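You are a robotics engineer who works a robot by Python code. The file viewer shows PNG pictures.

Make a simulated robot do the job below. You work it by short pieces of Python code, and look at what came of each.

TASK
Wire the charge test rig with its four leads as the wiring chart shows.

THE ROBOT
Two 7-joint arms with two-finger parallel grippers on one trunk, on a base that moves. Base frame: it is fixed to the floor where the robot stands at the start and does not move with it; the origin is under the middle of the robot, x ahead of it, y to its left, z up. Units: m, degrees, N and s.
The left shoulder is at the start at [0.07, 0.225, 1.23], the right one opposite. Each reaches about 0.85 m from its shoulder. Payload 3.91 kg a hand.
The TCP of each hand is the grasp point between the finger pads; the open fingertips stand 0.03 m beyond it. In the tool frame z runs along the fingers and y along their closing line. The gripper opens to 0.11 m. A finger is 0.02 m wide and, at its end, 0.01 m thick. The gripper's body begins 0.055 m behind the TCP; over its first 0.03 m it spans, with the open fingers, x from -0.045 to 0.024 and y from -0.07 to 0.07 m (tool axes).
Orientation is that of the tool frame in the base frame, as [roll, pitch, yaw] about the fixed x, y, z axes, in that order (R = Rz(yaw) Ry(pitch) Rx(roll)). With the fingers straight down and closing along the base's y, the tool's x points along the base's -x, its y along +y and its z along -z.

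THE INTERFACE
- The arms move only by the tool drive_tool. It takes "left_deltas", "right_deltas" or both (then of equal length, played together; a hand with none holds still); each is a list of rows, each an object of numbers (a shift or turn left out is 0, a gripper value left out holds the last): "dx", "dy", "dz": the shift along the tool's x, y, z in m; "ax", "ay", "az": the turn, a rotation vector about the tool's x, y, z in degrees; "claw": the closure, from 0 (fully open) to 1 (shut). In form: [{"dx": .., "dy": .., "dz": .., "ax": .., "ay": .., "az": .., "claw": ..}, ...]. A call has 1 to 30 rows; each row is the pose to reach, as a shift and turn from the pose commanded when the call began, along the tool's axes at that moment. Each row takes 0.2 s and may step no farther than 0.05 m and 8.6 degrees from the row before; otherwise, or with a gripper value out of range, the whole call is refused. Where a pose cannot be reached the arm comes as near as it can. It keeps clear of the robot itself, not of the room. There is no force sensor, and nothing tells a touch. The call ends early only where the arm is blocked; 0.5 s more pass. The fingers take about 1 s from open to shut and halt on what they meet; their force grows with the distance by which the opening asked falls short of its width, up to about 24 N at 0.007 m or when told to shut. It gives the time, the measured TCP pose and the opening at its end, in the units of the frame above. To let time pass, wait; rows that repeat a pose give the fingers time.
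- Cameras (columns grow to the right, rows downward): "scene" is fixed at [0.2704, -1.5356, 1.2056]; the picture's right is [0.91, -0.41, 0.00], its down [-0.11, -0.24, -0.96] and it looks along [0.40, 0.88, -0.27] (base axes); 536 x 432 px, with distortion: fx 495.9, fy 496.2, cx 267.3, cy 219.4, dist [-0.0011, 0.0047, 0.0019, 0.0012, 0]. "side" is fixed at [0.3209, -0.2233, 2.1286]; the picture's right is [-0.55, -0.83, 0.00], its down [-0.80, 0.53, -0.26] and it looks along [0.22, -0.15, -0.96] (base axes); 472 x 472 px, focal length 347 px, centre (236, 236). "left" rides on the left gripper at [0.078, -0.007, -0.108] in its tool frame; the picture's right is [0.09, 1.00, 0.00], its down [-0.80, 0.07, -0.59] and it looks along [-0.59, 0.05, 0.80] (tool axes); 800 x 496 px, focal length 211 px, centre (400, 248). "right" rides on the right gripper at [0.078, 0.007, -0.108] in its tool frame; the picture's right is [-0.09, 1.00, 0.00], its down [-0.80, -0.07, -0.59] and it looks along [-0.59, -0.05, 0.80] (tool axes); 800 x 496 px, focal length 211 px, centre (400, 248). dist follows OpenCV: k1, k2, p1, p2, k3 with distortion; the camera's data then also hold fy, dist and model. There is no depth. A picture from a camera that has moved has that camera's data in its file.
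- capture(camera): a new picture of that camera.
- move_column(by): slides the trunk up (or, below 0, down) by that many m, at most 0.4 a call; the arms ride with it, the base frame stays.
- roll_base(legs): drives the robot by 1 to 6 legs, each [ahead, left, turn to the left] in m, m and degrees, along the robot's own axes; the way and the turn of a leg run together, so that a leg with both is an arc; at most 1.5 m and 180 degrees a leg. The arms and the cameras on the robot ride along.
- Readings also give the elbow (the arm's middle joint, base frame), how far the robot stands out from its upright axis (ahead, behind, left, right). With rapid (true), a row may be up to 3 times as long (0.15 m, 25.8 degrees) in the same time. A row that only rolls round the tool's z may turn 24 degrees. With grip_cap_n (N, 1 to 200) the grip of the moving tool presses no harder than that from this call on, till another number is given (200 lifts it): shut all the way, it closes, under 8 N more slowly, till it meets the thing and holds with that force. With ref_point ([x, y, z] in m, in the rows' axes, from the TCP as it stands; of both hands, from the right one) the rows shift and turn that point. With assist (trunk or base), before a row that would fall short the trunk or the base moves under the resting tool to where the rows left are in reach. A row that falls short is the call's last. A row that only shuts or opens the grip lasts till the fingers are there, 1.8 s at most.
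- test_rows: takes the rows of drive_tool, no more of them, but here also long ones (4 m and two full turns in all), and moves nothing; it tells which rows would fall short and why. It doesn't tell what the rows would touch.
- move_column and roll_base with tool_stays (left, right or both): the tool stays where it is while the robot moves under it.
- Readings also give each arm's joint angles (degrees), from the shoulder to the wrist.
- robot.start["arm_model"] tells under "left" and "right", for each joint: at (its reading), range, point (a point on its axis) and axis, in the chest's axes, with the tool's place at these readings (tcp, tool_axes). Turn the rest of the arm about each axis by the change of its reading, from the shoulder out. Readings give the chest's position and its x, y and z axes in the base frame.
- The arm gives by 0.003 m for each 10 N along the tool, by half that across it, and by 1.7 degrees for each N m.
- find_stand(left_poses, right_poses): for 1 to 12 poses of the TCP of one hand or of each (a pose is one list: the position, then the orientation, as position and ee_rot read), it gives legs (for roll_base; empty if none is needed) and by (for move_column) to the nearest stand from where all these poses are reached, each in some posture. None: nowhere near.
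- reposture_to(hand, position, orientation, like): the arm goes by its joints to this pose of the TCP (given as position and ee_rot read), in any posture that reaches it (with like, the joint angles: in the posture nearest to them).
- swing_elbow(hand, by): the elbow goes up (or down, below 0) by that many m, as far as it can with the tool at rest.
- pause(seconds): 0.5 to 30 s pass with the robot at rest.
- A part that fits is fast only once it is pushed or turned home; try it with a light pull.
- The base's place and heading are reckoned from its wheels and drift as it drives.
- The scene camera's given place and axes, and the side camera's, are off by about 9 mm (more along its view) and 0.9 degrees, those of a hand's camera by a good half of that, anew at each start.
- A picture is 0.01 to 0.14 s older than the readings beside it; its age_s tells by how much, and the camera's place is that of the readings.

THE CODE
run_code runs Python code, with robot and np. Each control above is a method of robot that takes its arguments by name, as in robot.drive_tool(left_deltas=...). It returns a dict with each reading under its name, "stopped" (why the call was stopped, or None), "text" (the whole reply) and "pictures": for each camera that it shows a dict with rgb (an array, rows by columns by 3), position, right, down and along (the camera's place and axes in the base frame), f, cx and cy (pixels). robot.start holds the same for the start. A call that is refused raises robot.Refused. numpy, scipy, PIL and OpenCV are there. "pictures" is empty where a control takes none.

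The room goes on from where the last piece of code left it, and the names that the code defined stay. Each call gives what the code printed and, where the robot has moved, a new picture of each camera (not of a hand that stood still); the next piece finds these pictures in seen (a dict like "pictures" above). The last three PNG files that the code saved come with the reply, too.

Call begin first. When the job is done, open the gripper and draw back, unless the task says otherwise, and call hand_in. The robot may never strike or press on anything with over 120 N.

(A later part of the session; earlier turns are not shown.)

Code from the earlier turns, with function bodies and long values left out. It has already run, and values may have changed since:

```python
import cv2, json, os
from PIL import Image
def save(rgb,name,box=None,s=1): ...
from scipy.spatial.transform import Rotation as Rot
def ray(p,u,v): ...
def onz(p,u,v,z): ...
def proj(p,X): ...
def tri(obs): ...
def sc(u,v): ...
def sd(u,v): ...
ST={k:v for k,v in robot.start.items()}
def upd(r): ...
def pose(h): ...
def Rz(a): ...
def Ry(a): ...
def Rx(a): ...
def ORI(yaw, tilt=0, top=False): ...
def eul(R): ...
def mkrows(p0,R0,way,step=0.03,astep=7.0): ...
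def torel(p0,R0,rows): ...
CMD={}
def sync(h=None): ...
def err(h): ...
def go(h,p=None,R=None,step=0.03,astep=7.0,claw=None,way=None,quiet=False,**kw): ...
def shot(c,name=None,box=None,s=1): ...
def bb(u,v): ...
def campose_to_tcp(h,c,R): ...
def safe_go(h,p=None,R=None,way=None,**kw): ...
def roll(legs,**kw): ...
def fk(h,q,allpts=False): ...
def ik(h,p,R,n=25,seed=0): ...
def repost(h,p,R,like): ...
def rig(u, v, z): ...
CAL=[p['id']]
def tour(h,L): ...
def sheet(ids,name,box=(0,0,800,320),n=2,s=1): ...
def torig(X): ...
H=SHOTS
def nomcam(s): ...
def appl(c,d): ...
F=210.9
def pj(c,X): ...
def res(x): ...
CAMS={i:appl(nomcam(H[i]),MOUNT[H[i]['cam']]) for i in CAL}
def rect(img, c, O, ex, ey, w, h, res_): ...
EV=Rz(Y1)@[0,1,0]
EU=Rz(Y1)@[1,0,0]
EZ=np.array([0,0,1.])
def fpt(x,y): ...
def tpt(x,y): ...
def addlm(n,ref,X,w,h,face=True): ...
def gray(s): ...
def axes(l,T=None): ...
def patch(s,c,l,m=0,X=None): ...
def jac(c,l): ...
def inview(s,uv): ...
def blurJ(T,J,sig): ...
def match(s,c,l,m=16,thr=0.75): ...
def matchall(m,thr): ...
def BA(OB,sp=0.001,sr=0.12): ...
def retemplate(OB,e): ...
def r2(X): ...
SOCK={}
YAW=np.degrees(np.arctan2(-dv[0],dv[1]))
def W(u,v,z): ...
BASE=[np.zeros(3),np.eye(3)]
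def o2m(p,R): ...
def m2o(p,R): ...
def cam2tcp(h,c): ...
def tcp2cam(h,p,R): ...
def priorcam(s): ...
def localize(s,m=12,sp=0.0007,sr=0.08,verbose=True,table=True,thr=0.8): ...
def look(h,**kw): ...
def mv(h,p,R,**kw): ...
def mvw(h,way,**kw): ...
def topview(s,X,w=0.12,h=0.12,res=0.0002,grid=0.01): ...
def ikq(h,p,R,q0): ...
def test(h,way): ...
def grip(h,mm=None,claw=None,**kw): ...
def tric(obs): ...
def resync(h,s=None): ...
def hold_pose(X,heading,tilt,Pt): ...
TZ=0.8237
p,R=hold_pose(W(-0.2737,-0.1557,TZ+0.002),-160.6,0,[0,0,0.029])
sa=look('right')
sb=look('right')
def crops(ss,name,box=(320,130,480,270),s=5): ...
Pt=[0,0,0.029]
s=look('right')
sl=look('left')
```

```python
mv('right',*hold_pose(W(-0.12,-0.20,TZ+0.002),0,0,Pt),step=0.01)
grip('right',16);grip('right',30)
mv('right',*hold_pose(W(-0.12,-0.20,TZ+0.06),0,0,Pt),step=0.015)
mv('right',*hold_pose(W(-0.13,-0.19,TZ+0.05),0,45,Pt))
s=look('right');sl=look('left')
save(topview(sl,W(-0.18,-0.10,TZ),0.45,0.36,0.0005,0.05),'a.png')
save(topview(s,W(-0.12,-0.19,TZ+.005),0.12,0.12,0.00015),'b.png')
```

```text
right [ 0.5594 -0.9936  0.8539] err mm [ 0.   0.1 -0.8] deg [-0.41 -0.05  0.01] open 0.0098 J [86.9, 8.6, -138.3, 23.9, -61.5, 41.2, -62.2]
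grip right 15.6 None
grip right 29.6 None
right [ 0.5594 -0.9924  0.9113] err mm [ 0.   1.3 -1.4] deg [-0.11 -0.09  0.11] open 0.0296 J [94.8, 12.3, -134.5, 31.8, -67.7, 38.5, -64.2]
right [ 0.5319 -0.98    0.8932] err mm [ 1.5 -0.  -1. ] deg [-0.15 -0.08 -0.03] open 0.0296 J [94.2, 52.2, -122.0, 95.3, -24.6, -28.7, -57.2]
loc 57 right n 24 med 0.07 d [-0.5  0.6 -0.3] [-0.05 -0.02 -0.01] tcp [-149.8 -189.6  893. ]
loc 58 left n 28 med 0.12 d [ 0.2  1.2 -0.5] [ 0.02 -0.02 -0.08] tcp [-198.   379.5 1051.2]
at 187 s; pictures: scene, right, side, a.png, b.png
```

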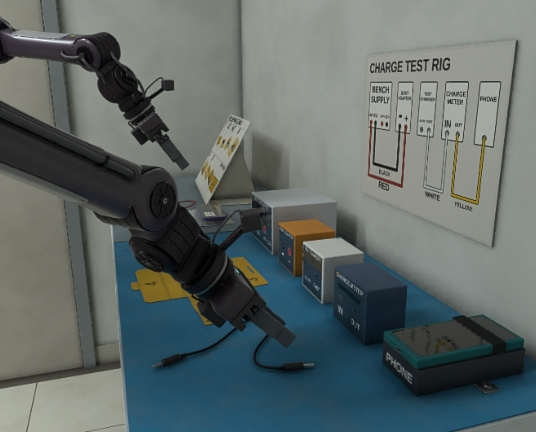

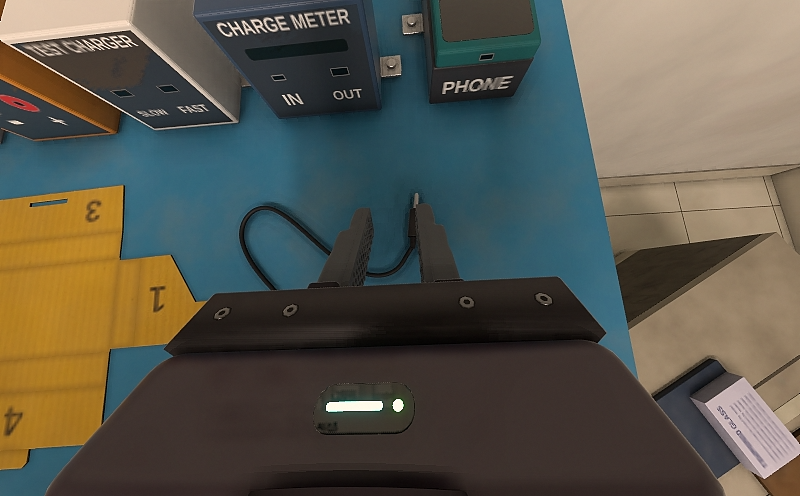

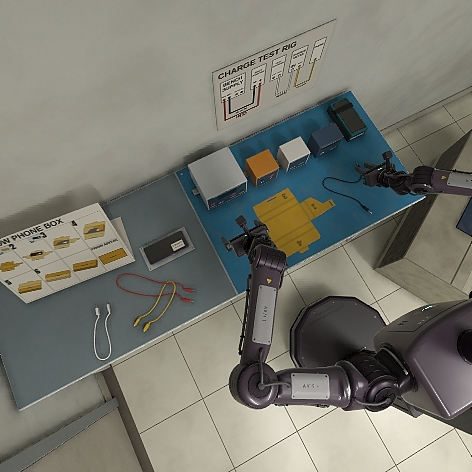

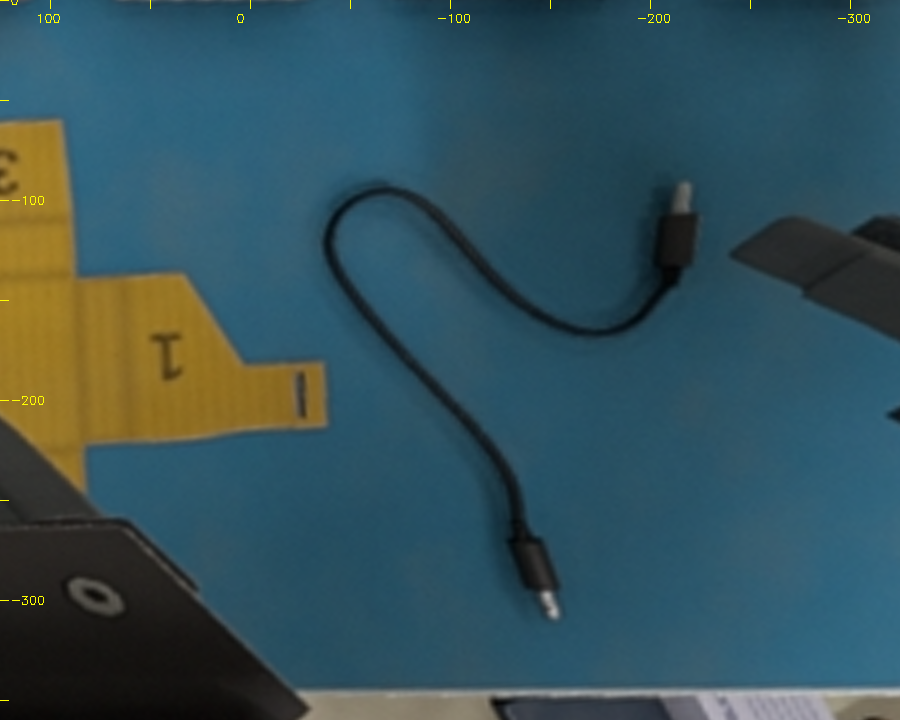

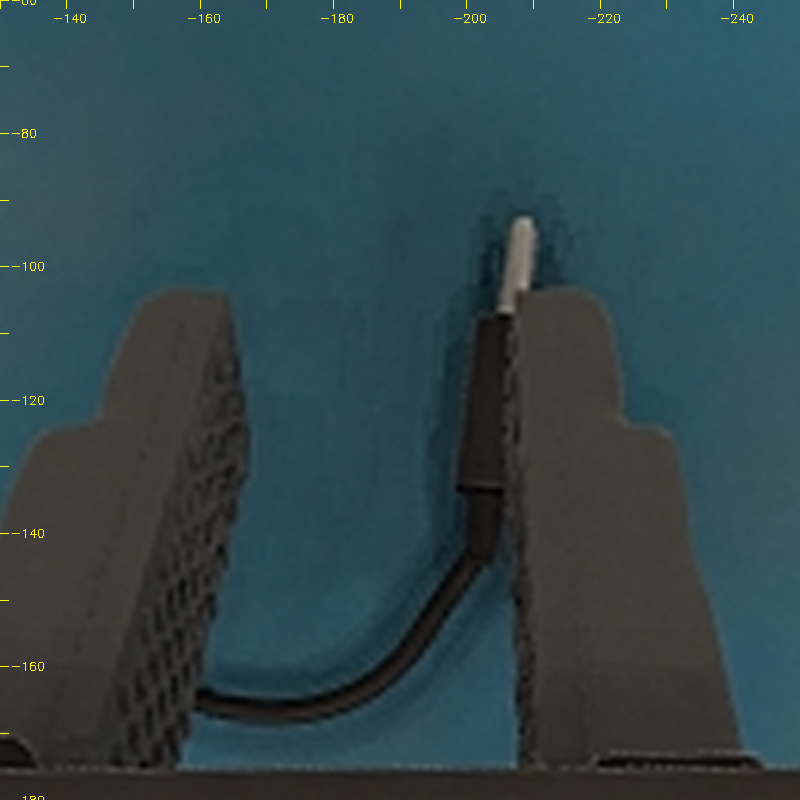

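```python
def servo(h,p,R,tol=0.00035,n=3,step=0.01,**kw):
    for k in range(n):
        go(h,*m2o(p,R),step=step,quiet=True)
        s=look(h,verbose=False,**kw);CMD[h]=m2o(*s['T'])
        e=s['T'][0]-p;a=Rot.from_matrix(s['T'][1]@R.T).as_rotvec(degrees=True)
        print(' servo',s['id'],'n',s['n'],'err uvz',(np.array([e@EU,e@EV,e[2]])*1000).round(2),a.round(2))
        if np.linalg.norm(e)<tol or s['n']<3: break
    return s
CORN=[-0.01,0,0.029]
def hdir(hd): return Rz(YAW+hd)@np.array([1.,0,0])
sh=W(-0.1075,-0.2065,TZ);hd=-6.5
X=sh-hdir(hd)*0.018
s=servo('right',*hold_pose(X+EZ*0.012,hd,45,CORN),n=2)
s=servo('right',*hold_pose(X+EZ*0.001,hd,45,CORN),n=3)
save(topview(s,W(-0.11,-0.206,TZ+.005),0.08,0.08,0.0001),'b.png')
```

```text
servo 59 n 11 err uvz [ 0.13  0.88 -1.55] [-0.17  0.06 -0.02]
 servo 60 n 12 err uvz [ 0.06 -0.27  0.43] [ 0.26 -0.09 -0.02]
 servo 61 n 10 err uvz [0.32 0.05 0.37] [-0.25  0.22 -0.01]
 servo 62 n 10 err uvz [-0.51  0.21  0.03] [ 0.   -0.38 -0.04]
 servo 63 n 10 err uvz [ 0.28 -0.43  0.06] [ 0.2   0.12 -0.05]
at 191 s; pictures: scene, right, side, b.png
```

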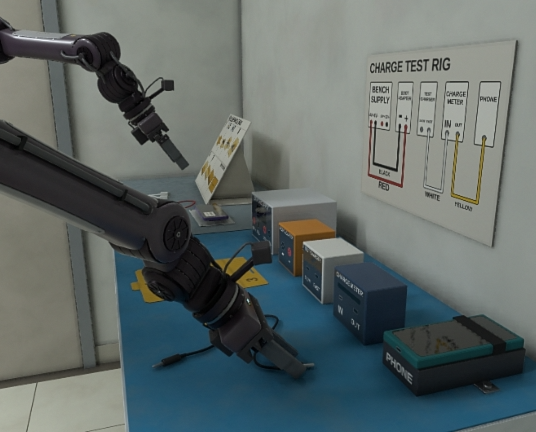

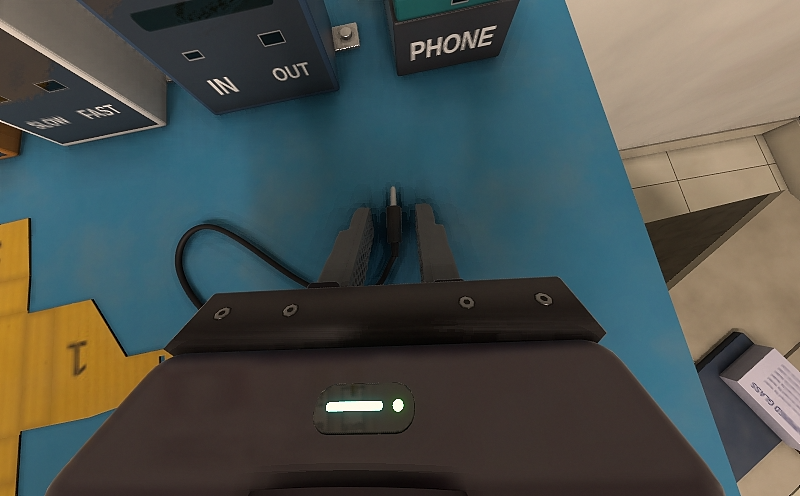

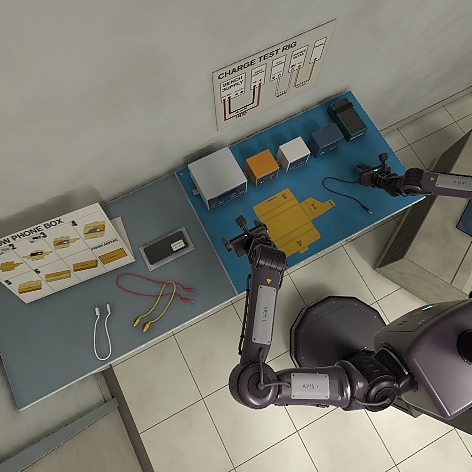

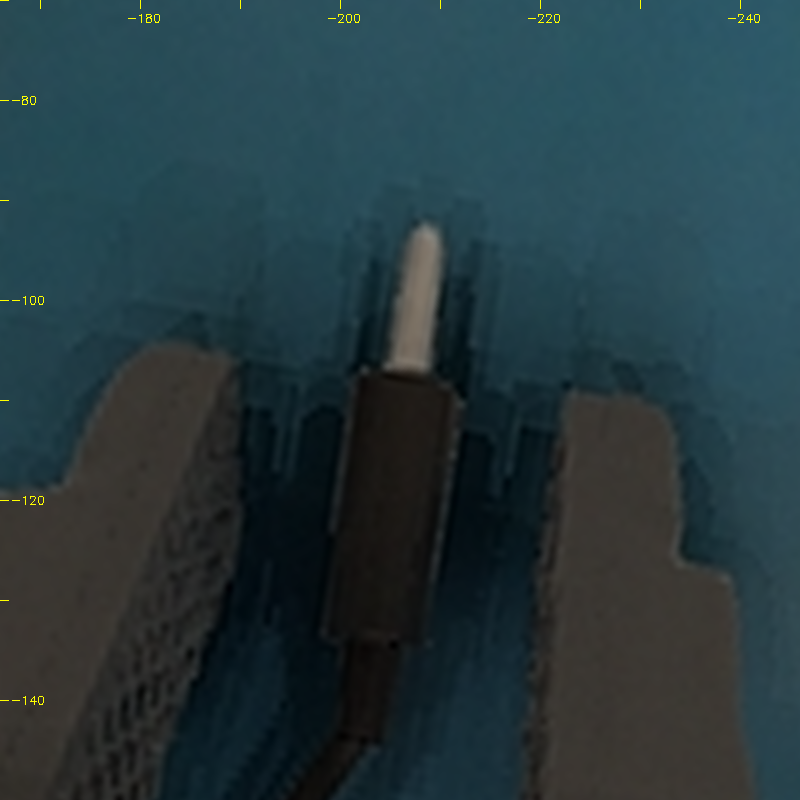

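```python
grip('right',claw=1.0);sa=look('right')
p,R=sa['T'];CMD['right']=m2o(p,R)
# plug frame in the tool: shoulder point and axis
PL=dict(sh=R.T@(sh+EZ*0.005-p),a=R.T@hdir(hd));print(PL)
mv('right',p+EZ*0.05,R,step=0.015);sb=look('right')
def plugview(s,PL,T=None,side=False,w=0.03,h=0.06,res=0.00006,gain=1.6,marks=(0.016,0.005)):
    p,R=T or s['T'];o=p+R@PL['sh'];a=R@PL['a'];l=R@np.array([0,-1.,0]);l-=a*(l@a);l/=np.linalg.norm(l);up=np.cross(a,l)
    if side: im=rect(s['rgb'],s['c'],o,a,-up,int(h/res),int(w/res),res)[0]
    else: im=rect(s['rgb'],s['c'],o,-l,-a,int(w/res),int(h/res),res)[0]
    im=np.clip(im*gain,0,255).astype(np.uint8);cy,cx=(im.shape[0]-1)/2,(im.shape[1]-1)/2
    for da,dl in[(marks[0],0),(0,0),(0,marks[1]),(0,-marks[1]),(-0.02,marks[1]),(-0.02,-marks[1])]:
        q=(cx+da/res,cy-dl/res) if side else (cx-dl/res,cy-da/res)
        cv2.drawMarker(im,(int(round(q[0])),int(round(q[1]))),(255,0,0),cv2.MARKER_CROSS,9,1)
    return im
mvw('right',[hold_pose(W(-0.13,-0.05,TZ+0.08),0,45,PL['sh']),hold_pose(W(-0.07,0.181,TZ+0.06),0,45,PL['sh'])],step=0.02)
sc_=look('right')
save(np.hstack([plugview(x,PL) for x in(sa,sb,sc_)]),'a.png')
```

```text
grip right 9.5 None
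loc 64 right n 10 med 0.1 d [ 0.4  0.  -0.4] [-0.14 -0.07 -0.09] tcp [-138.4 -203.   852.3]
{'sh': array([0.0054, 0.    , 0.0386]), 'a': array([ 0.7097, -0.0008,  0.7045])}
right [ 0.5417 -0.994   0.9002] err mm [ 0.9  0.4 -2.1] deg [-0.04 -0.11  0.2 ] open 0.0095 J [92.9, 51.0, -117.8, 92.5, -30.6, -31.0, -51.4]
loc 65 right n 21 med 0.09 d [-0.2 -0.6 -0.9] [-0.03  0.04  0.12] tcp [-137.3 -203.1  901.6]
right [ 0.6241 -0.618   0.9056] err mm [-2.3  0.2 -1.6] deg [-0.13  0.12  0.27] open 0.0095 J [82.3, -11.1, -103.8, 45.5, -48.8, -34.1, -40.0]
loc 66 right n 30 med 0.06 d [-0.7  0.3  0.1] [-0.04 -0.   -0.02] tcp [-104.2  182.   905.3]
at 198 s; pictures: scene, right, side, a.png
```

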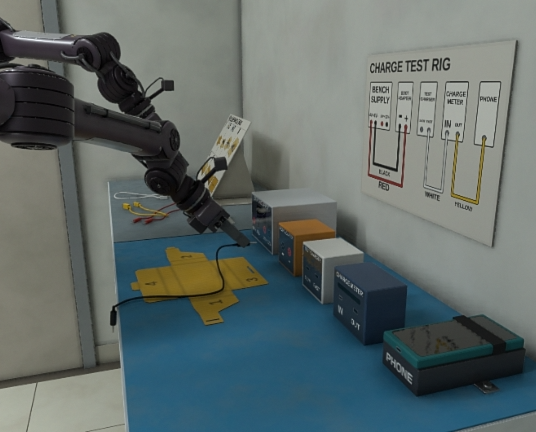

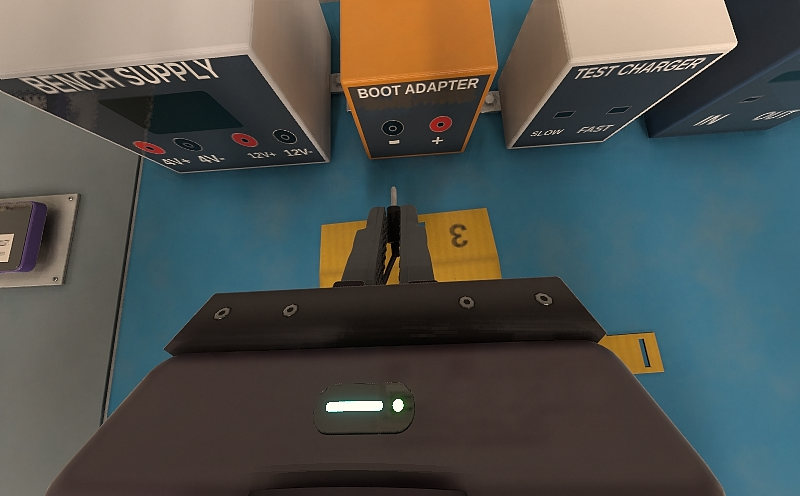

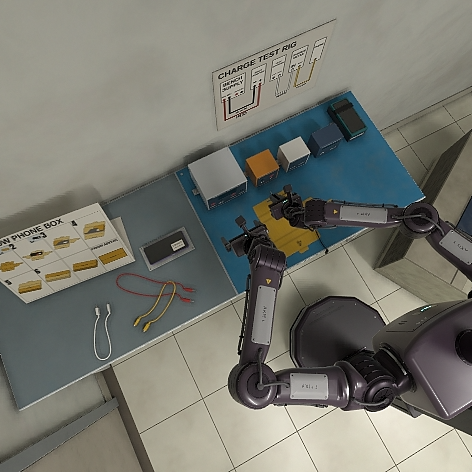

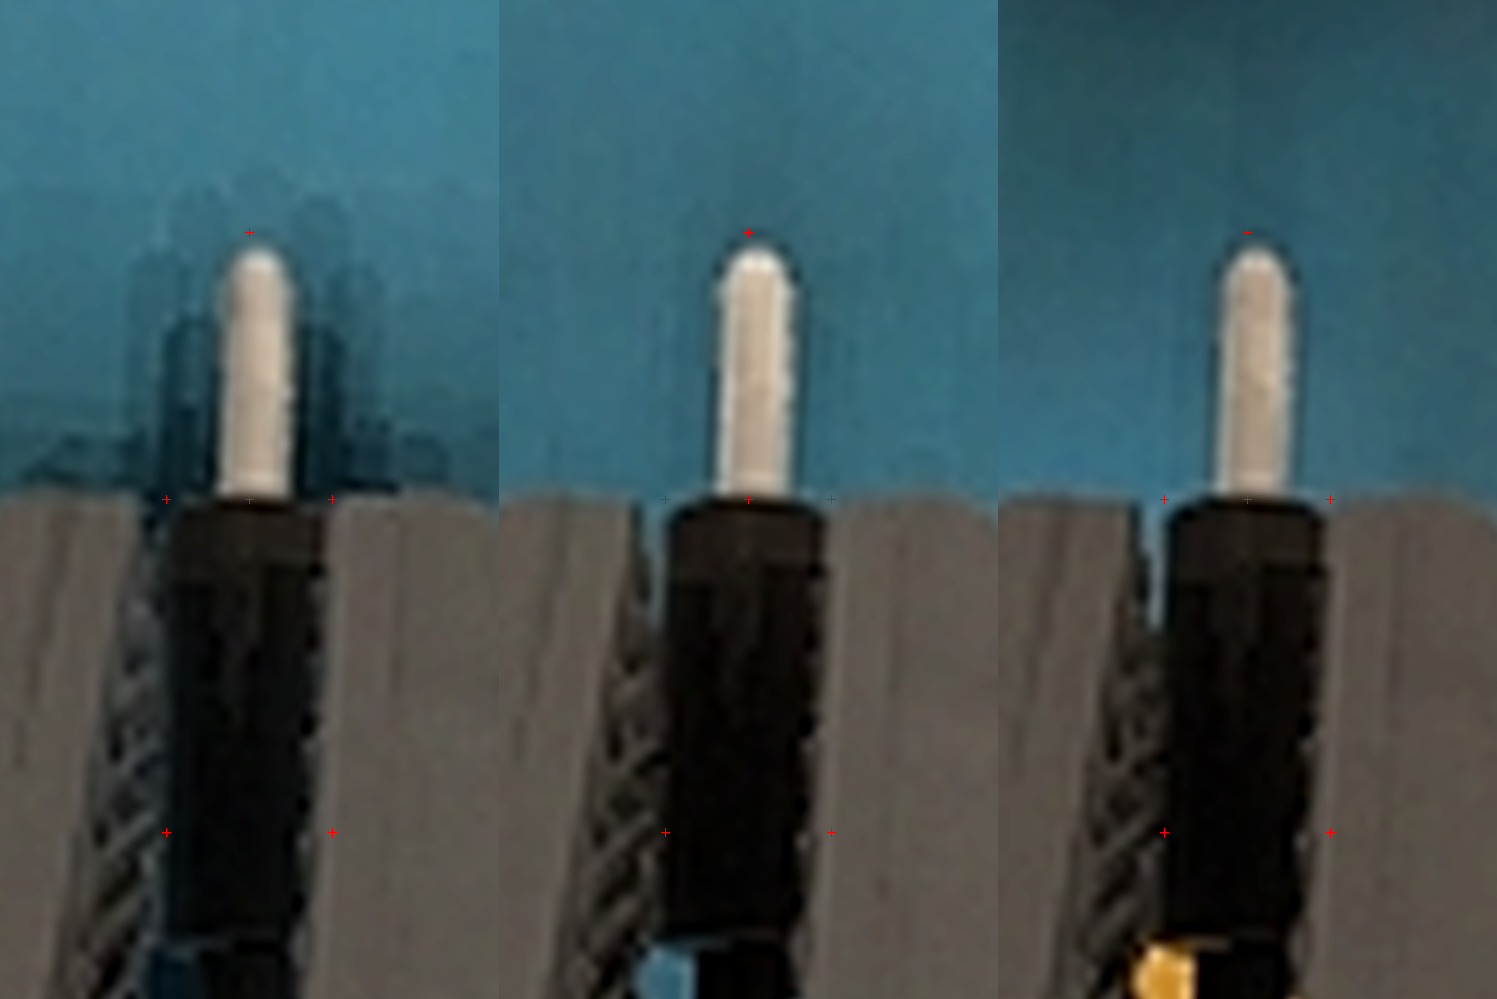

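```python
PL['sh']=PL['sh']+np.array([0,0.00045,0])
def obs_pose(u,v,heading,tilt=30,z=0.865): return W(u,v,z),ORI(YAW+heading,tilt)
grip('left',claw=0)
mvw('left',[(W(-0.16,0.42,1.0),ORI(YAW+50,0,True)),(W(-0.12,0.36,0.93),ORI(YAW+105,0,True)),obs_pose(-0.095,0.305,-75)])
CMD['right']=m2o(*look('right')['T'])
def ins_pose(n,d,PL,off=(0,0),roll=0):
    # pose with the plug's shoulder d in front of socket n, its axis along the socket's
    a=PL['a'];l=PL.get('l',np.array([0,-1.,0]));l=l-a*(l@a);l/=np.linalg.norm(l);A=np.c_[a,l,np.cross(a,l)]
    R=Rz(YAW)@Rx(roll)@A.T
    return SOCK[n]-EU*d+EV*off[0]+EZ*off[1]-R@PL['sh'],R
s=servo('right',*ins_pose('A-',0.024,PL),n=2)
sl=look('left')
save(plugview(sl,PL,T=s['T'],side=True,res=0.00005),'a.png');save(plugview(s,PL),'b.png')
```

```text
grip left 109.9 None
left [ 0.6518 -0.4945  0.8661] err mm [3.6 1.5 1.1] deg [-0.22  0.14 -0.09] open 0.1099 J [81.4, 13.6, -119.3, 16.5, -51.1, 53.0, 37.7]
loc 67 right n 26 med 0.07 d [-0.8 -0.4  0.8] [-0.06  0.01 -0.03] tcp [-104.   182.2  904.8]
 servo 68 n 21 err uvz [2.52 1.31 1.25] [-0.2  -0.02  0.33]
 servo 69 n 21 err uvz [-1.17 -2.74  0.88] [ 0.19 -0.13 -0.16]
loc 70 left n 6 med 0.09 d [ 0.3 -0.6  0. ] [ 0.   -0.04 -0.01] tcp [-91.8 307.8 865.8]
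at 209 s; pictures: scene, right, left, side, a.png, b.png
```

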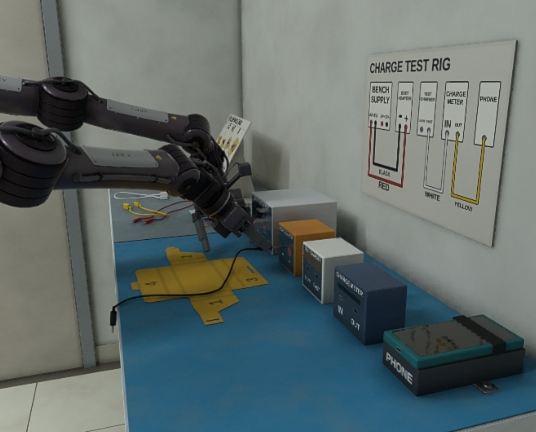

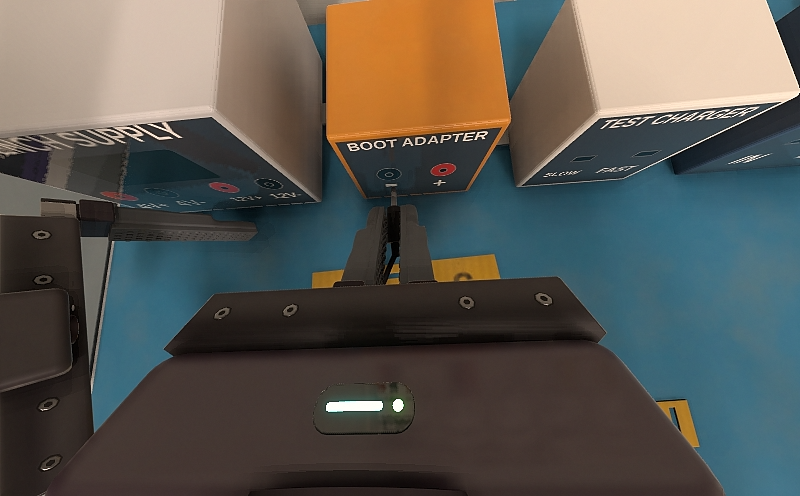

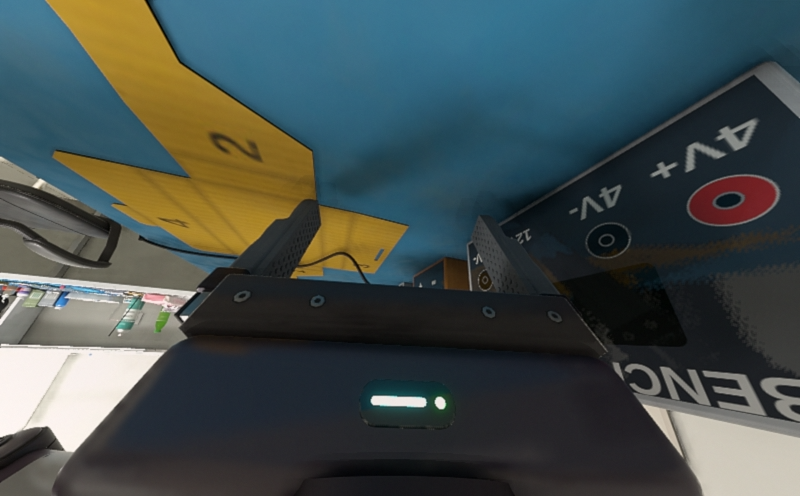

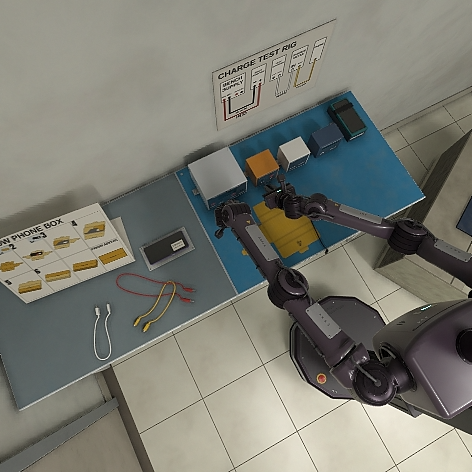

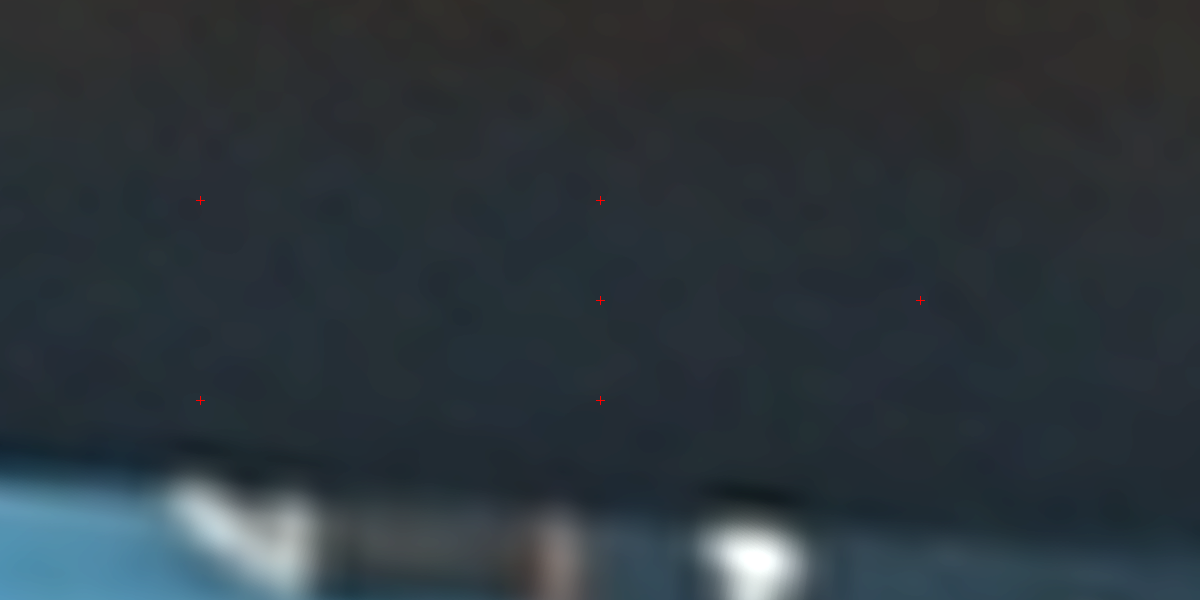

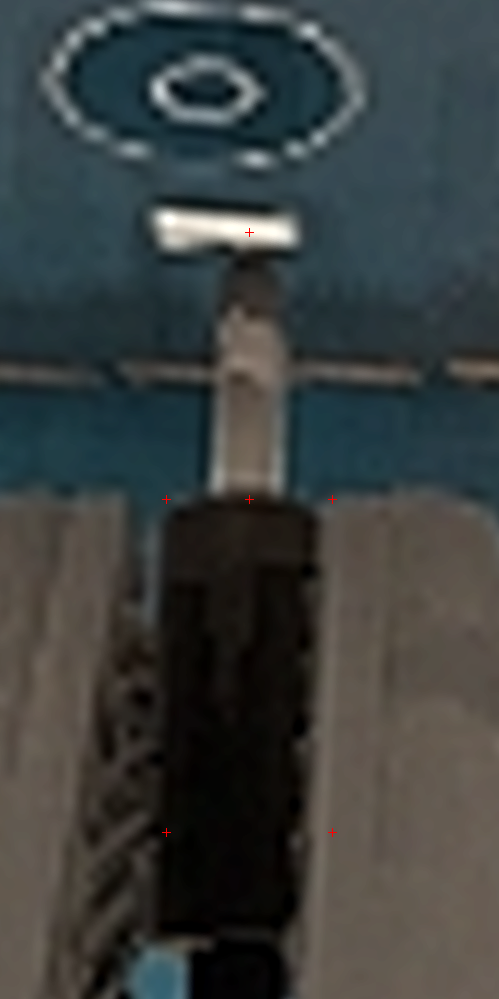

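```python
mv('left',*obs_pose(-0.095,0.315,-75,40,0.885))
def rel(h,d,n=1,**kw):
    p,R=CMD[h];return go(h,p+BASE[1].T@(EU*d[0]+EV*d[1]+EZ*d[2]),R,quiet=True,**kw)
def tipnow(h,PL,n,s=None):
    s=s or look(h,verbose=False);p,R=s['T'];e=p+R@PL['sh']-SOCK[n];a=R@PL['a']
    print('  id',s['id'],'n',s['n'],'shoulder uvz',(np.array([e@EU,e@EV,e[2]])*1000).round(2),'yaw,pitch',np.degrees([a@EV,a[2]]).round(2),'t',ST['time_s'],ST[h+'_joint angles'],ST['chest position']);return s
for k in range(2):
    tipnow('right',PL,'A-');upd(robot.pause(seconds=1))
for d in[(0,0,0),(0,0,0),(0,0.001,0),(0,0.001,0),(0,0,0),(0,-0.001,0),(0,0,-0.001),(0,0,0.001)]:
    print(d);rel('right',d);tipnow('right',PL,'A-')
upd(robot.pause(seconds=1));s=tipnow('right',PL,'A-')
sl=look('left')
save(plugview(sl,PL,T=s['T'],side=True,res=0.00005),'a.png')
```

```text
left [ 0.6511 -0.4851  0.8862] err mm [1.6 1.  1.2] deg [-0.31  0.04 -0.05] open 0.1099 J [81.1, 20.0, -109.3, 19.8, -52.9, 54.6, 31.5]
  id 71 n 21 shoulder uvz [-25.26  -2.29   1.03] yaw,pitch [-0.09  0.11] t 210.5 [64.6, -14.1, -66.8, 30.5, -19.2, -49.4, -97.7] [-0.0618, -0.6336, 1.2227]
  id 72 n 21 shoulder uvz [-25.15  -2.46   0.98] yaw,pitch [-0.09  0.11] t 211.5 [64.6, -14.1, -66.8, 30.5, -19.2, -49.4, -97.7] [-0.0617, -0.6337, 1.2227]
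(0, 0, 0)
  id 73 n 21 shoulder uvz [-25.17  -2.44   0.97] yaw,pitch [-0.09  0.1 ] t 212.7 [64.6, -14.1, -66.8, 30.5, -19.2, -49.4, -97.7] [-0.0617, -0.6337, 1.2227]
(0, 0, 0)
  id 74 n 21 shoulder uvz [-25.16  -2.45   0.97] yaw,pitch [-0.09  0.11] t 213.0 [64.6, -14.1, -66.8, 30.5, -19.2, -49.4, -97.7] [-0.0617, -0.6337, 1.2227]
(0, 0.001, 0)
  id 75 n 21 shoulder uvz [-24.8   -0.95   0.83] yaw,pitch [-0.09  0.14] t 213.8 [64.8, -14.6, -66.9, 29.8, -18.9, -49.2, -97.9] [-0.0617, -0.6336, 1.2227]
(0, 0.001, 0)
  id 76 n 21 shoulder uvz [-25.44  -0.36   0.11] yaw,pitch [-0.11  0.11] t 214.4 [64.8, -14.8, -66.9, 29.6, -18.9, -49.2, -97.9] [-0.0617, -0.6337, 1.2227]
(0, 0, 0)
  id 77 n 21 shoulder uvz [-25.24  -0.31   0.35] yaw,pitch [-0.1  0.1] t 214.6 [64.8, -14.8, -66.9, 29.6, -18.9, -49.1, -97.9] [-0.0617, -0.6337, 1.2227]
(0, -0.001, 0)
  id 78 n 21 shoulder uvz [-25.25  -0.25   0.45] yaw,pitch [-0.09  0.11] t 214.9 [64.8, -14.8, -66.9, 29.6, -18.9, -49.1, -97.9] [-0.0617, -0.6337, 1.2227]
(0, 0, -0.001)
  id 79 n 21 shoulder uvz [-25.81  -1.65  -0.34] yaw,pitch [-0.11  0.11] t 215.4 [64.5, -14.2, -67.0, 30.4, -19.0, -49.4, -97.7] [-0.0611, -0.6346, 1.2228]
(0, 0, 0.001)
  id 80 n 21 shoulder uvz [-25.86  -1.08   0.79] yaw,pitch [-0.08  0.11] t 215.9 [64.6, -14.3, -66.9, 30.5, -19.1, -49.5, -97.7] [-0.0611, -0.6346, 1.2229]
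  id 81 n 21 shoulder uvz [-25.83  -1.3    0.81] yaw,pitch [-0.1  0.1] t 216.9 [64.6, -14.3, -66.9, 30.4, -19.1, -49.5, -97.7] [-0.0611, -0.6346, 1.2229]
loc 82 left n 10 med 0.13 d [-0.4  0.3 -0.9] [ 0.01 -0.05  0.01] tcp [-94.4 317.  886. ]
at 217 s; pictures: scene, left, side, a.png
```

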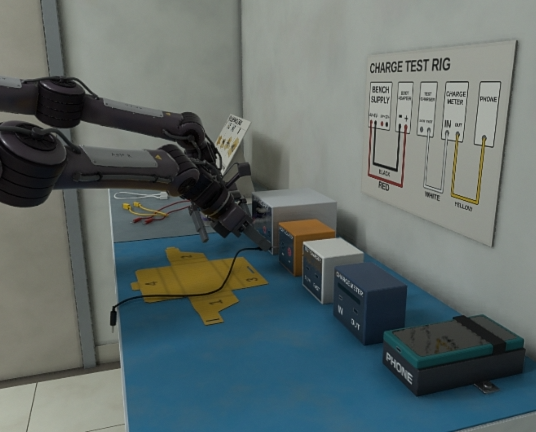

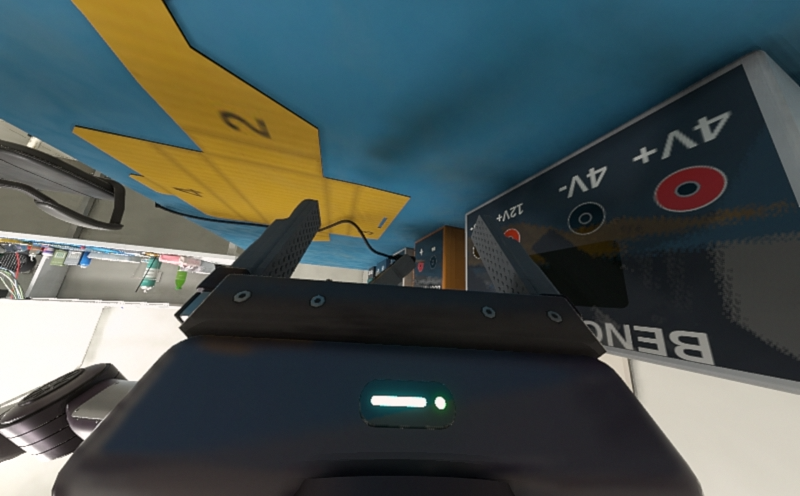

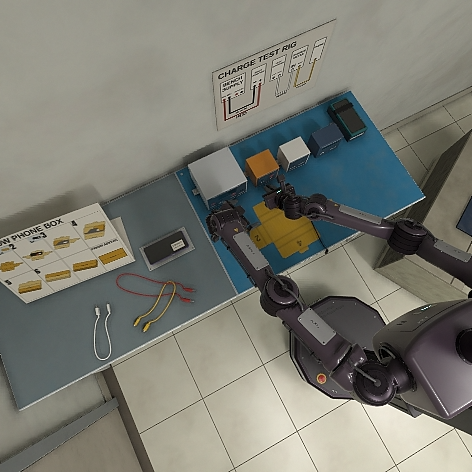

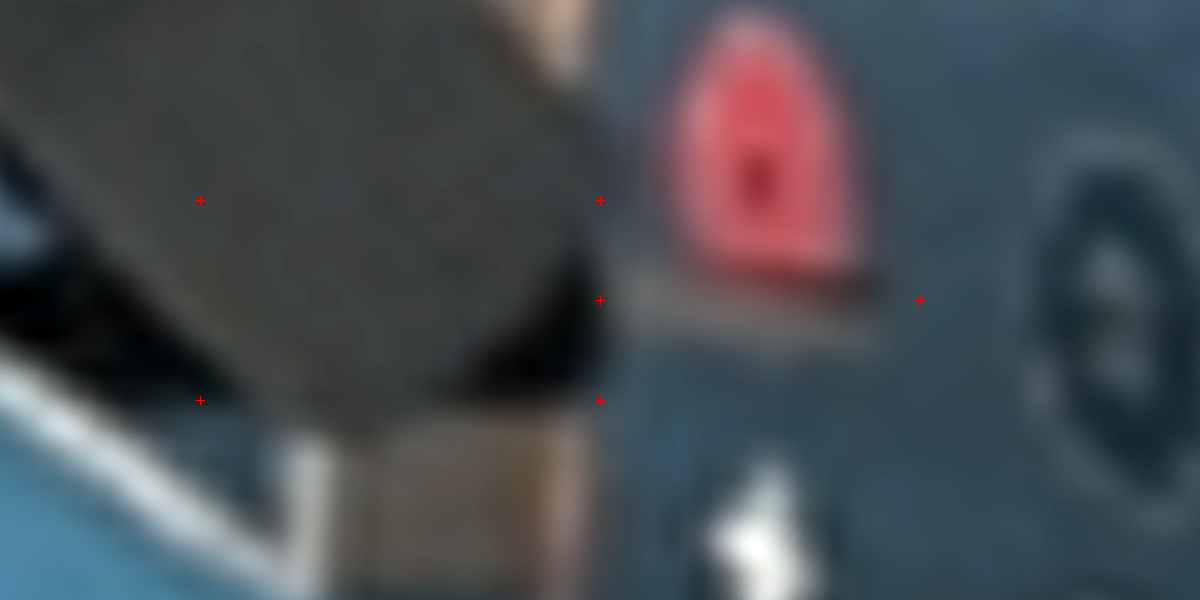

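```python
def state(h,PL,n,quiet=False):
    s=look(h,verbose=False,table=False);p,R=s['T'];e=p+R@PL['sh']-SOCK[n];a=R@PL['a'];l=R@PL.get('l',np.array([0,-1.,0]))
    tip=e+a*PL.get('len',0.0152)
    s['e']=np.array([e@EU,tip@EV,tip[2]-PL.get('dz',0)])*1000;s['ang']=np.degrees([a@(Rz(YAW)@[0,1,0]),a[2],l[2]])
    if not quiet: print('  id',s['id'],'n',s['n'],'shoulder u, tip v z',s['e'].round(2),'yaw,pitch,roll',s['ang'].round(2),'open',round(ST[h+'_opening']*1000,1))
    return s
def align(h,PL,n,d,tol=0.3,maxit=10,off=(0,0)):
    for k in range(maxit):
        s=state(h,PL,n);assert s['n']>=4
        e=np.array([-d*1000,off[0],off[1]])-s['e']
        if np.abs(s['ang']).max()>0.6:
            CMD[h]=m2o(*s['T']);go(h,*m2o(*ins_pose(n,d,PL)),quiet=True,step=0.01);upd(robot.pause(seconds=0.5));continue
        if np.abs(e[1:]).max()<tol and abs(e[0])<1.0: return s
        rel(h,e*0.001*(0.7 if np.abs(e).max()<3 else 0.9),step=0.01);upd(robot.pause(seconds=0.5))
    return state(h,PL,n)
def push(h,PL,n,steps,lagmax=2.5,s=None):
    s=s or state(h,PL,n);u0=s['e'][0];c=0;out=[s]
    for st in steps:
        r=rel(h,(st/1000,0,0),step=0.001);upd(robot.pause(seconds=0.5));c+=st;s=state(h,PL,n);out.append(s)
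        lag=c-(s['e'][0]-u0);print('     sent',c,'lag',round(lag,2))
        if lag>lagmax or r['stopped']: break
    return out
s=align('right',PL,'A-',0.018)
out=push('right',PL,'A-',[3,3,3],s=s)
save(np.hstack([plugview(x,PL,res=0.00008) for x in out]),'a.png')
```

```text
id 83 n 19 shoulder u, tip v z [-25.83  -1.33   0.83] yaw,pitch,roll [-0.17  0.1   0.2 ] open 9.5
  id 84 n 18 shoulder u, tip v z [-18.76   0.38  -0.12] yaw,pitch,roll [-0.17  0.08  0.19] open 9.5
  id 85 n 18 shoulder u, tip v z [-18.7    0.33  -0.03] yaw,pitch,roll [-0.17  0.09  0.18] open 9.5
  id 86 n 16 shoulder u, tip v z [-17.57  -0.8   -0.  ] yaw,pitch,roll [-0.17  0.09  0.19] open 9.5
  id 87 n 17 shoulder u, tip v z [-17.63   0.6    0.03] yaw,pitch,roll [-0.17  0.12  0.19] open 9.5
  id 88 n 17 shoulder u, tip v z [-17.98   0.1   -0.22] yaw,pitch,roll [-0.17  0.09  0.18] open 9.5
  id 89 n 15 shoulder u, tip v z [-15.77   0.01  -0.42] yaw,pitch,roll [-0.17  0.11  0.18] open 9.5
     sent 3 lag 0.8
  id 90 n 14 shoulder u, tip v z [-14.8    0.28  -0.67] yaw,pitch,roll [-0.18  0.13  0.19] open 9.5
     sent 6 lag 2.82
at 225 s; pictures: scene, right, side, a.png
```

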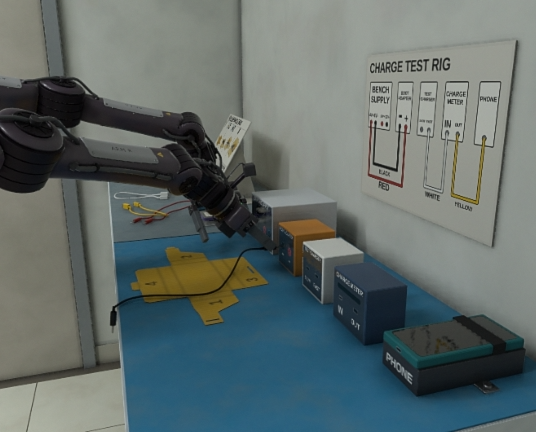

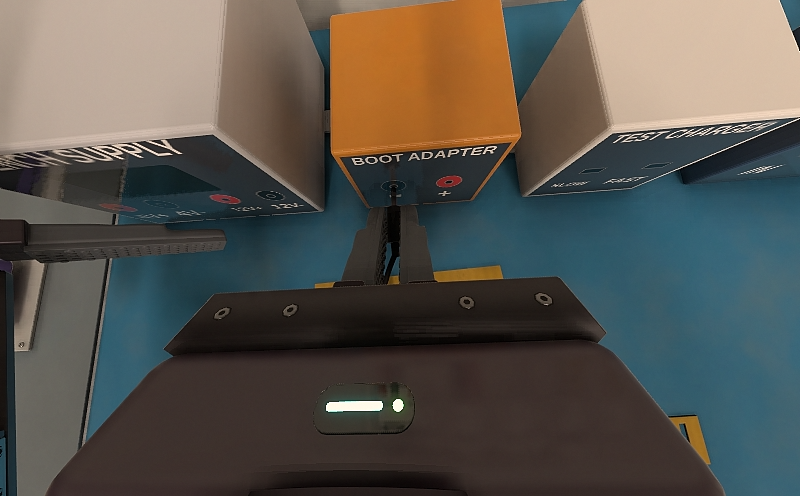

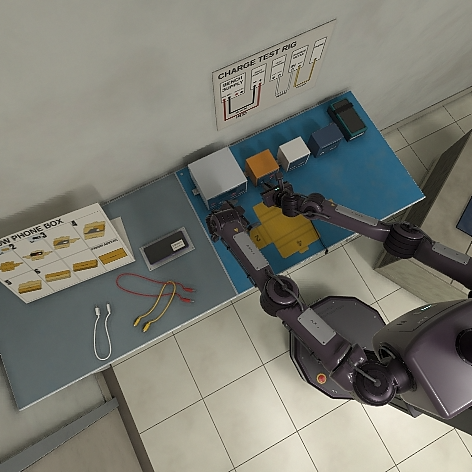

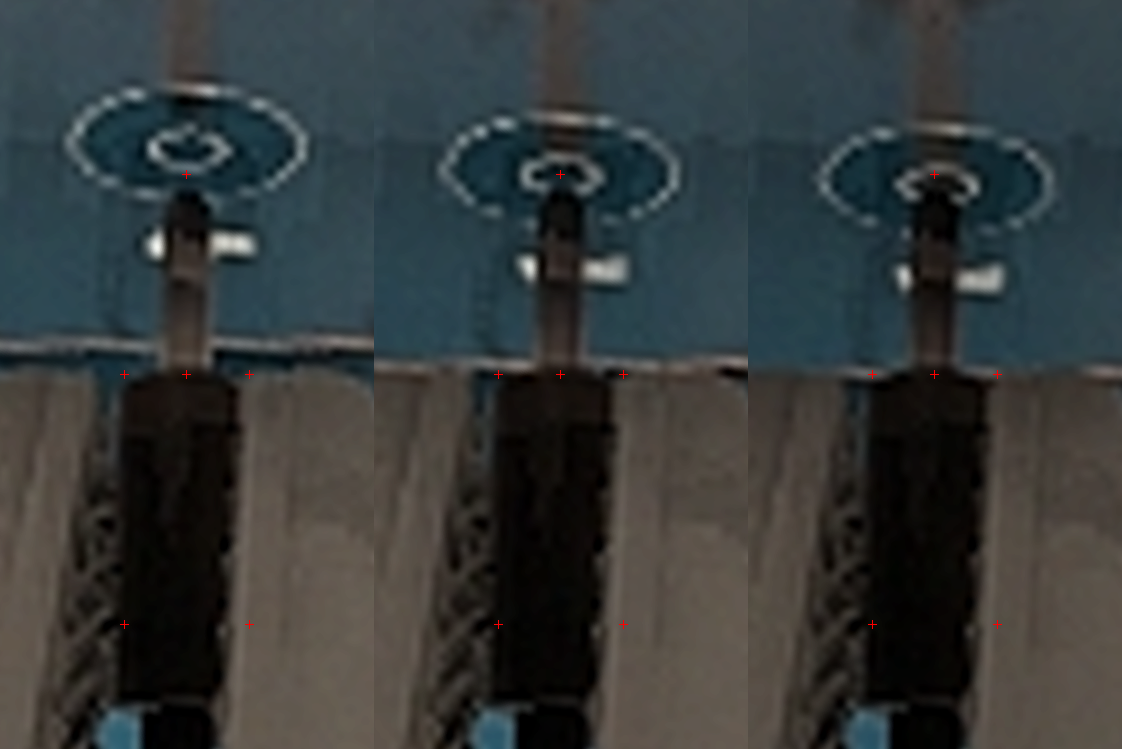

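```python
sl=look('left');s=state('right',PL,'A-')
save(plugview(sl,PL,T=s['T'],side=True,res=0.00006),'b.png')
rel('right',(-0.003,0,0.0007));upd(robot.pause(seconds=0.5))
s=align('right',PL,'A-',0.0162,off=(0,0.4))
out=push('right',PL,'A-',[2,1.5,1.5,2,2],s=s,lagmax=3)
save(np.hstack([plugview(x,PL,res=0.0001) for x in out]),'a.png')
```

```text
loc 91 left n 10 med 0.13 d [-0.4  0.3 -0.9] [ 0.01 -0.06  0.01] tcp [-94.4 317.  886.1]
  id 92 n 14 shoulder u, tip v z [-14.8    0.28  -0.67] yaw,pitch,roll [-0.18  0.13  0.19] open 9.5
  id 93 n 17 shoulder u, tip v z [-18.51  -0.76   0.17] yaw,pitch,roll [-0.17  0.08  0.19] open 9.5
  id 94 n 16 shoulder u, tip v z [-16.52   0.01   0.19] yaw,pitch,roll [-0.18  0.12  0.17] open 9.5
  id 95 n 15 shoulder u, tip v z [-14.89   0.69   1.05] yaw,pitch,roll [-0.17  0.1   0.19] open 9.5
     sent 2 lag 0.38
  id 96 n 15 shoulder u, tip v z [-14.9    0.6    0.94] yaw,pitch,roll [-0.17  0.1   0.18] open 9.5
     sent 3.5 lag 1.89
  id 97 n 15 shoulder u, tip v z [-14.91   0.64   0.96] yaw,pitch,roll [-0.17  0.1   0.18] open 9.5
     sent 5.0 lag 3.39
at 231 s; pictures: scene, side, b.png, a.png
```

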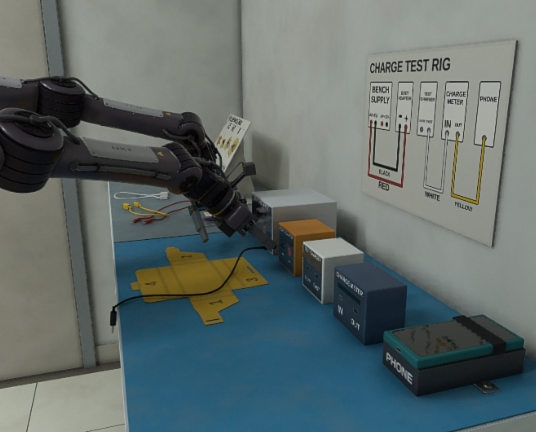

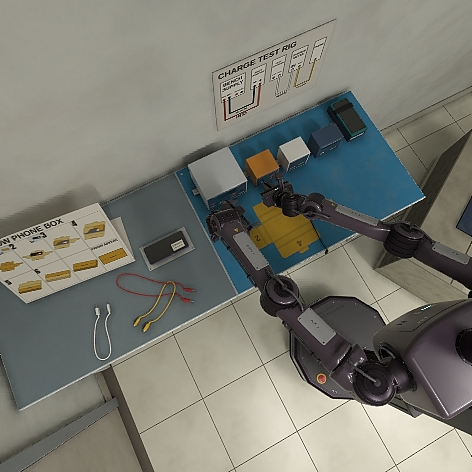

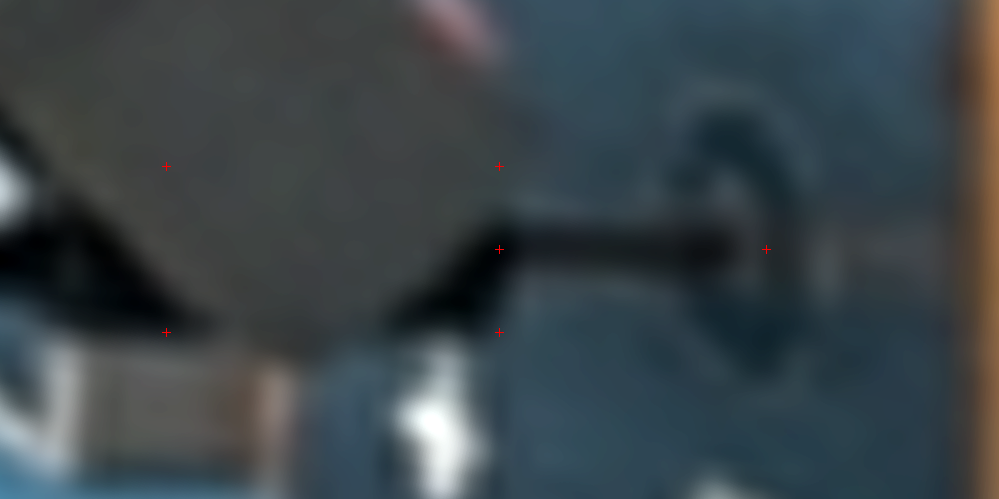

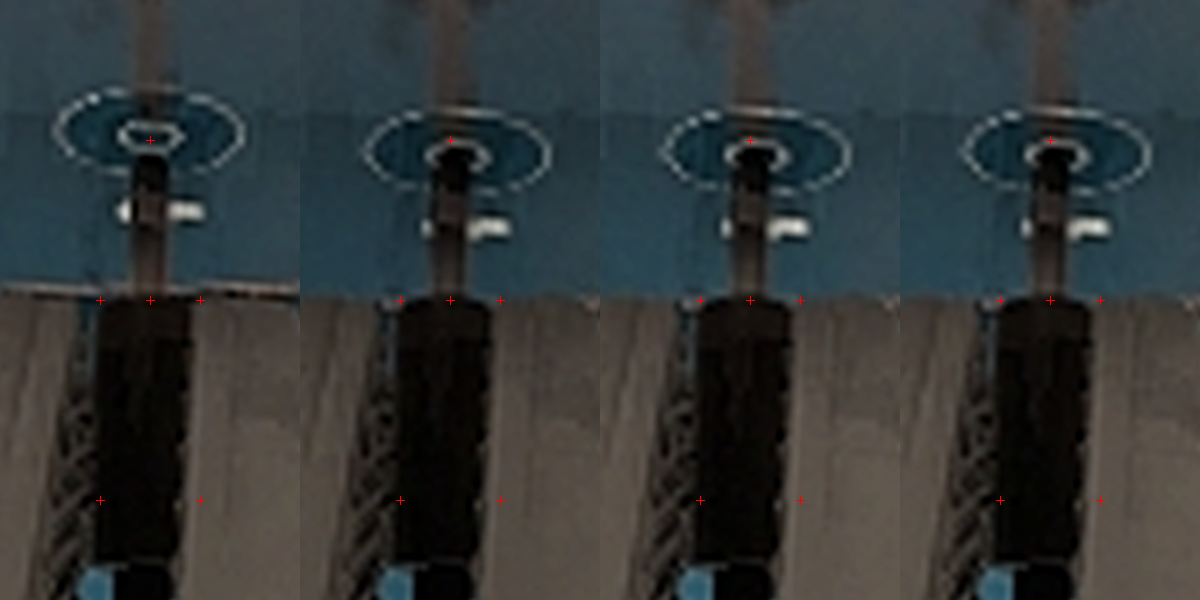

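```python
rel('right',(-0.0025,0,0));upd(robot.pause(seconds=0.5))
for k in range(10):
    s=state('right',PL,'A-');e=-s['e']
    if s['e'][0]>-14.2: print('in');break
    if np.abs(e[1:]).max()<0.12: print('centred');break
    rel('right',(0,e[1]*0.0006,e[2]*0.0006));upd(robot.pause(seconds=0.5))
def cmdoff(h,PL,n):
    p,R=o2m(*CMD[h]);e=p+R@PL['sh']-SOCK[n];return (np.array([e@EU,e@EV,e[2]])*1000).round(2)
print(cmdoff('right',PL,'A-'))
```

```text
id 98 n 16 shoulder u, tip v z [-17.37  -0.08   0.76] yaw,pitch,roll [-0.17  0.12  0.19] open 9.5
  id 99 n 17 shoulder u, tip v z [-17.43  -0.1    0.65] yaw,pitch,roll [-0.17  0.11  0.19] open 9.5
  id 100 n 17 shoulder u, tip v z [-17.42  -0.06   0.73] yaw,pitch,roll [-0.17  0.12  0.19] open 9.5
  id 101 n 17 shoulder u, tip v z [-17.81  -0.16  -0.85] yaw,pitch,roll [-0.17  0.09  0.18] open 9.5
  id 102 n 17 shoulder u, tip v z [-17.77  -0.11  -0.71] yaw,pitch,roll [-0.17  0.11  0.19] open 9.5
  id 103 n 16 shoulder u, tip v z [-17.33   0.57   0.2 ] yaw,pitch,roll [-0.15  0.11  0.21] open 9.5
  id 104 n 17 shoulder u, tip v z [-17.83  -0.19  -0.04] yaw,pitch,roll [-0.18  0.12  0.18] open 9.5
  id 105 n 17 shoulder u, tip v z [-17.81  -0.13   0.03] yaw,pitch,roll [-0.17  0.12  0.18] open 9.5
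  id 106 n 17 shoulder u, tip v z [-17.82  -0.17  -0.02] yaw,pitch,roll [-0.18  0.12  0.18] open 9.5
  id 107 n 17 shoulder u, tip v z [-17.8   -0.18  -0.  ] yaw,pitch,roll [-0.18  0.12  0.18] open 9.5
[-10.5    0.01   0.69]
at 242 s; pictures: scene, side
```

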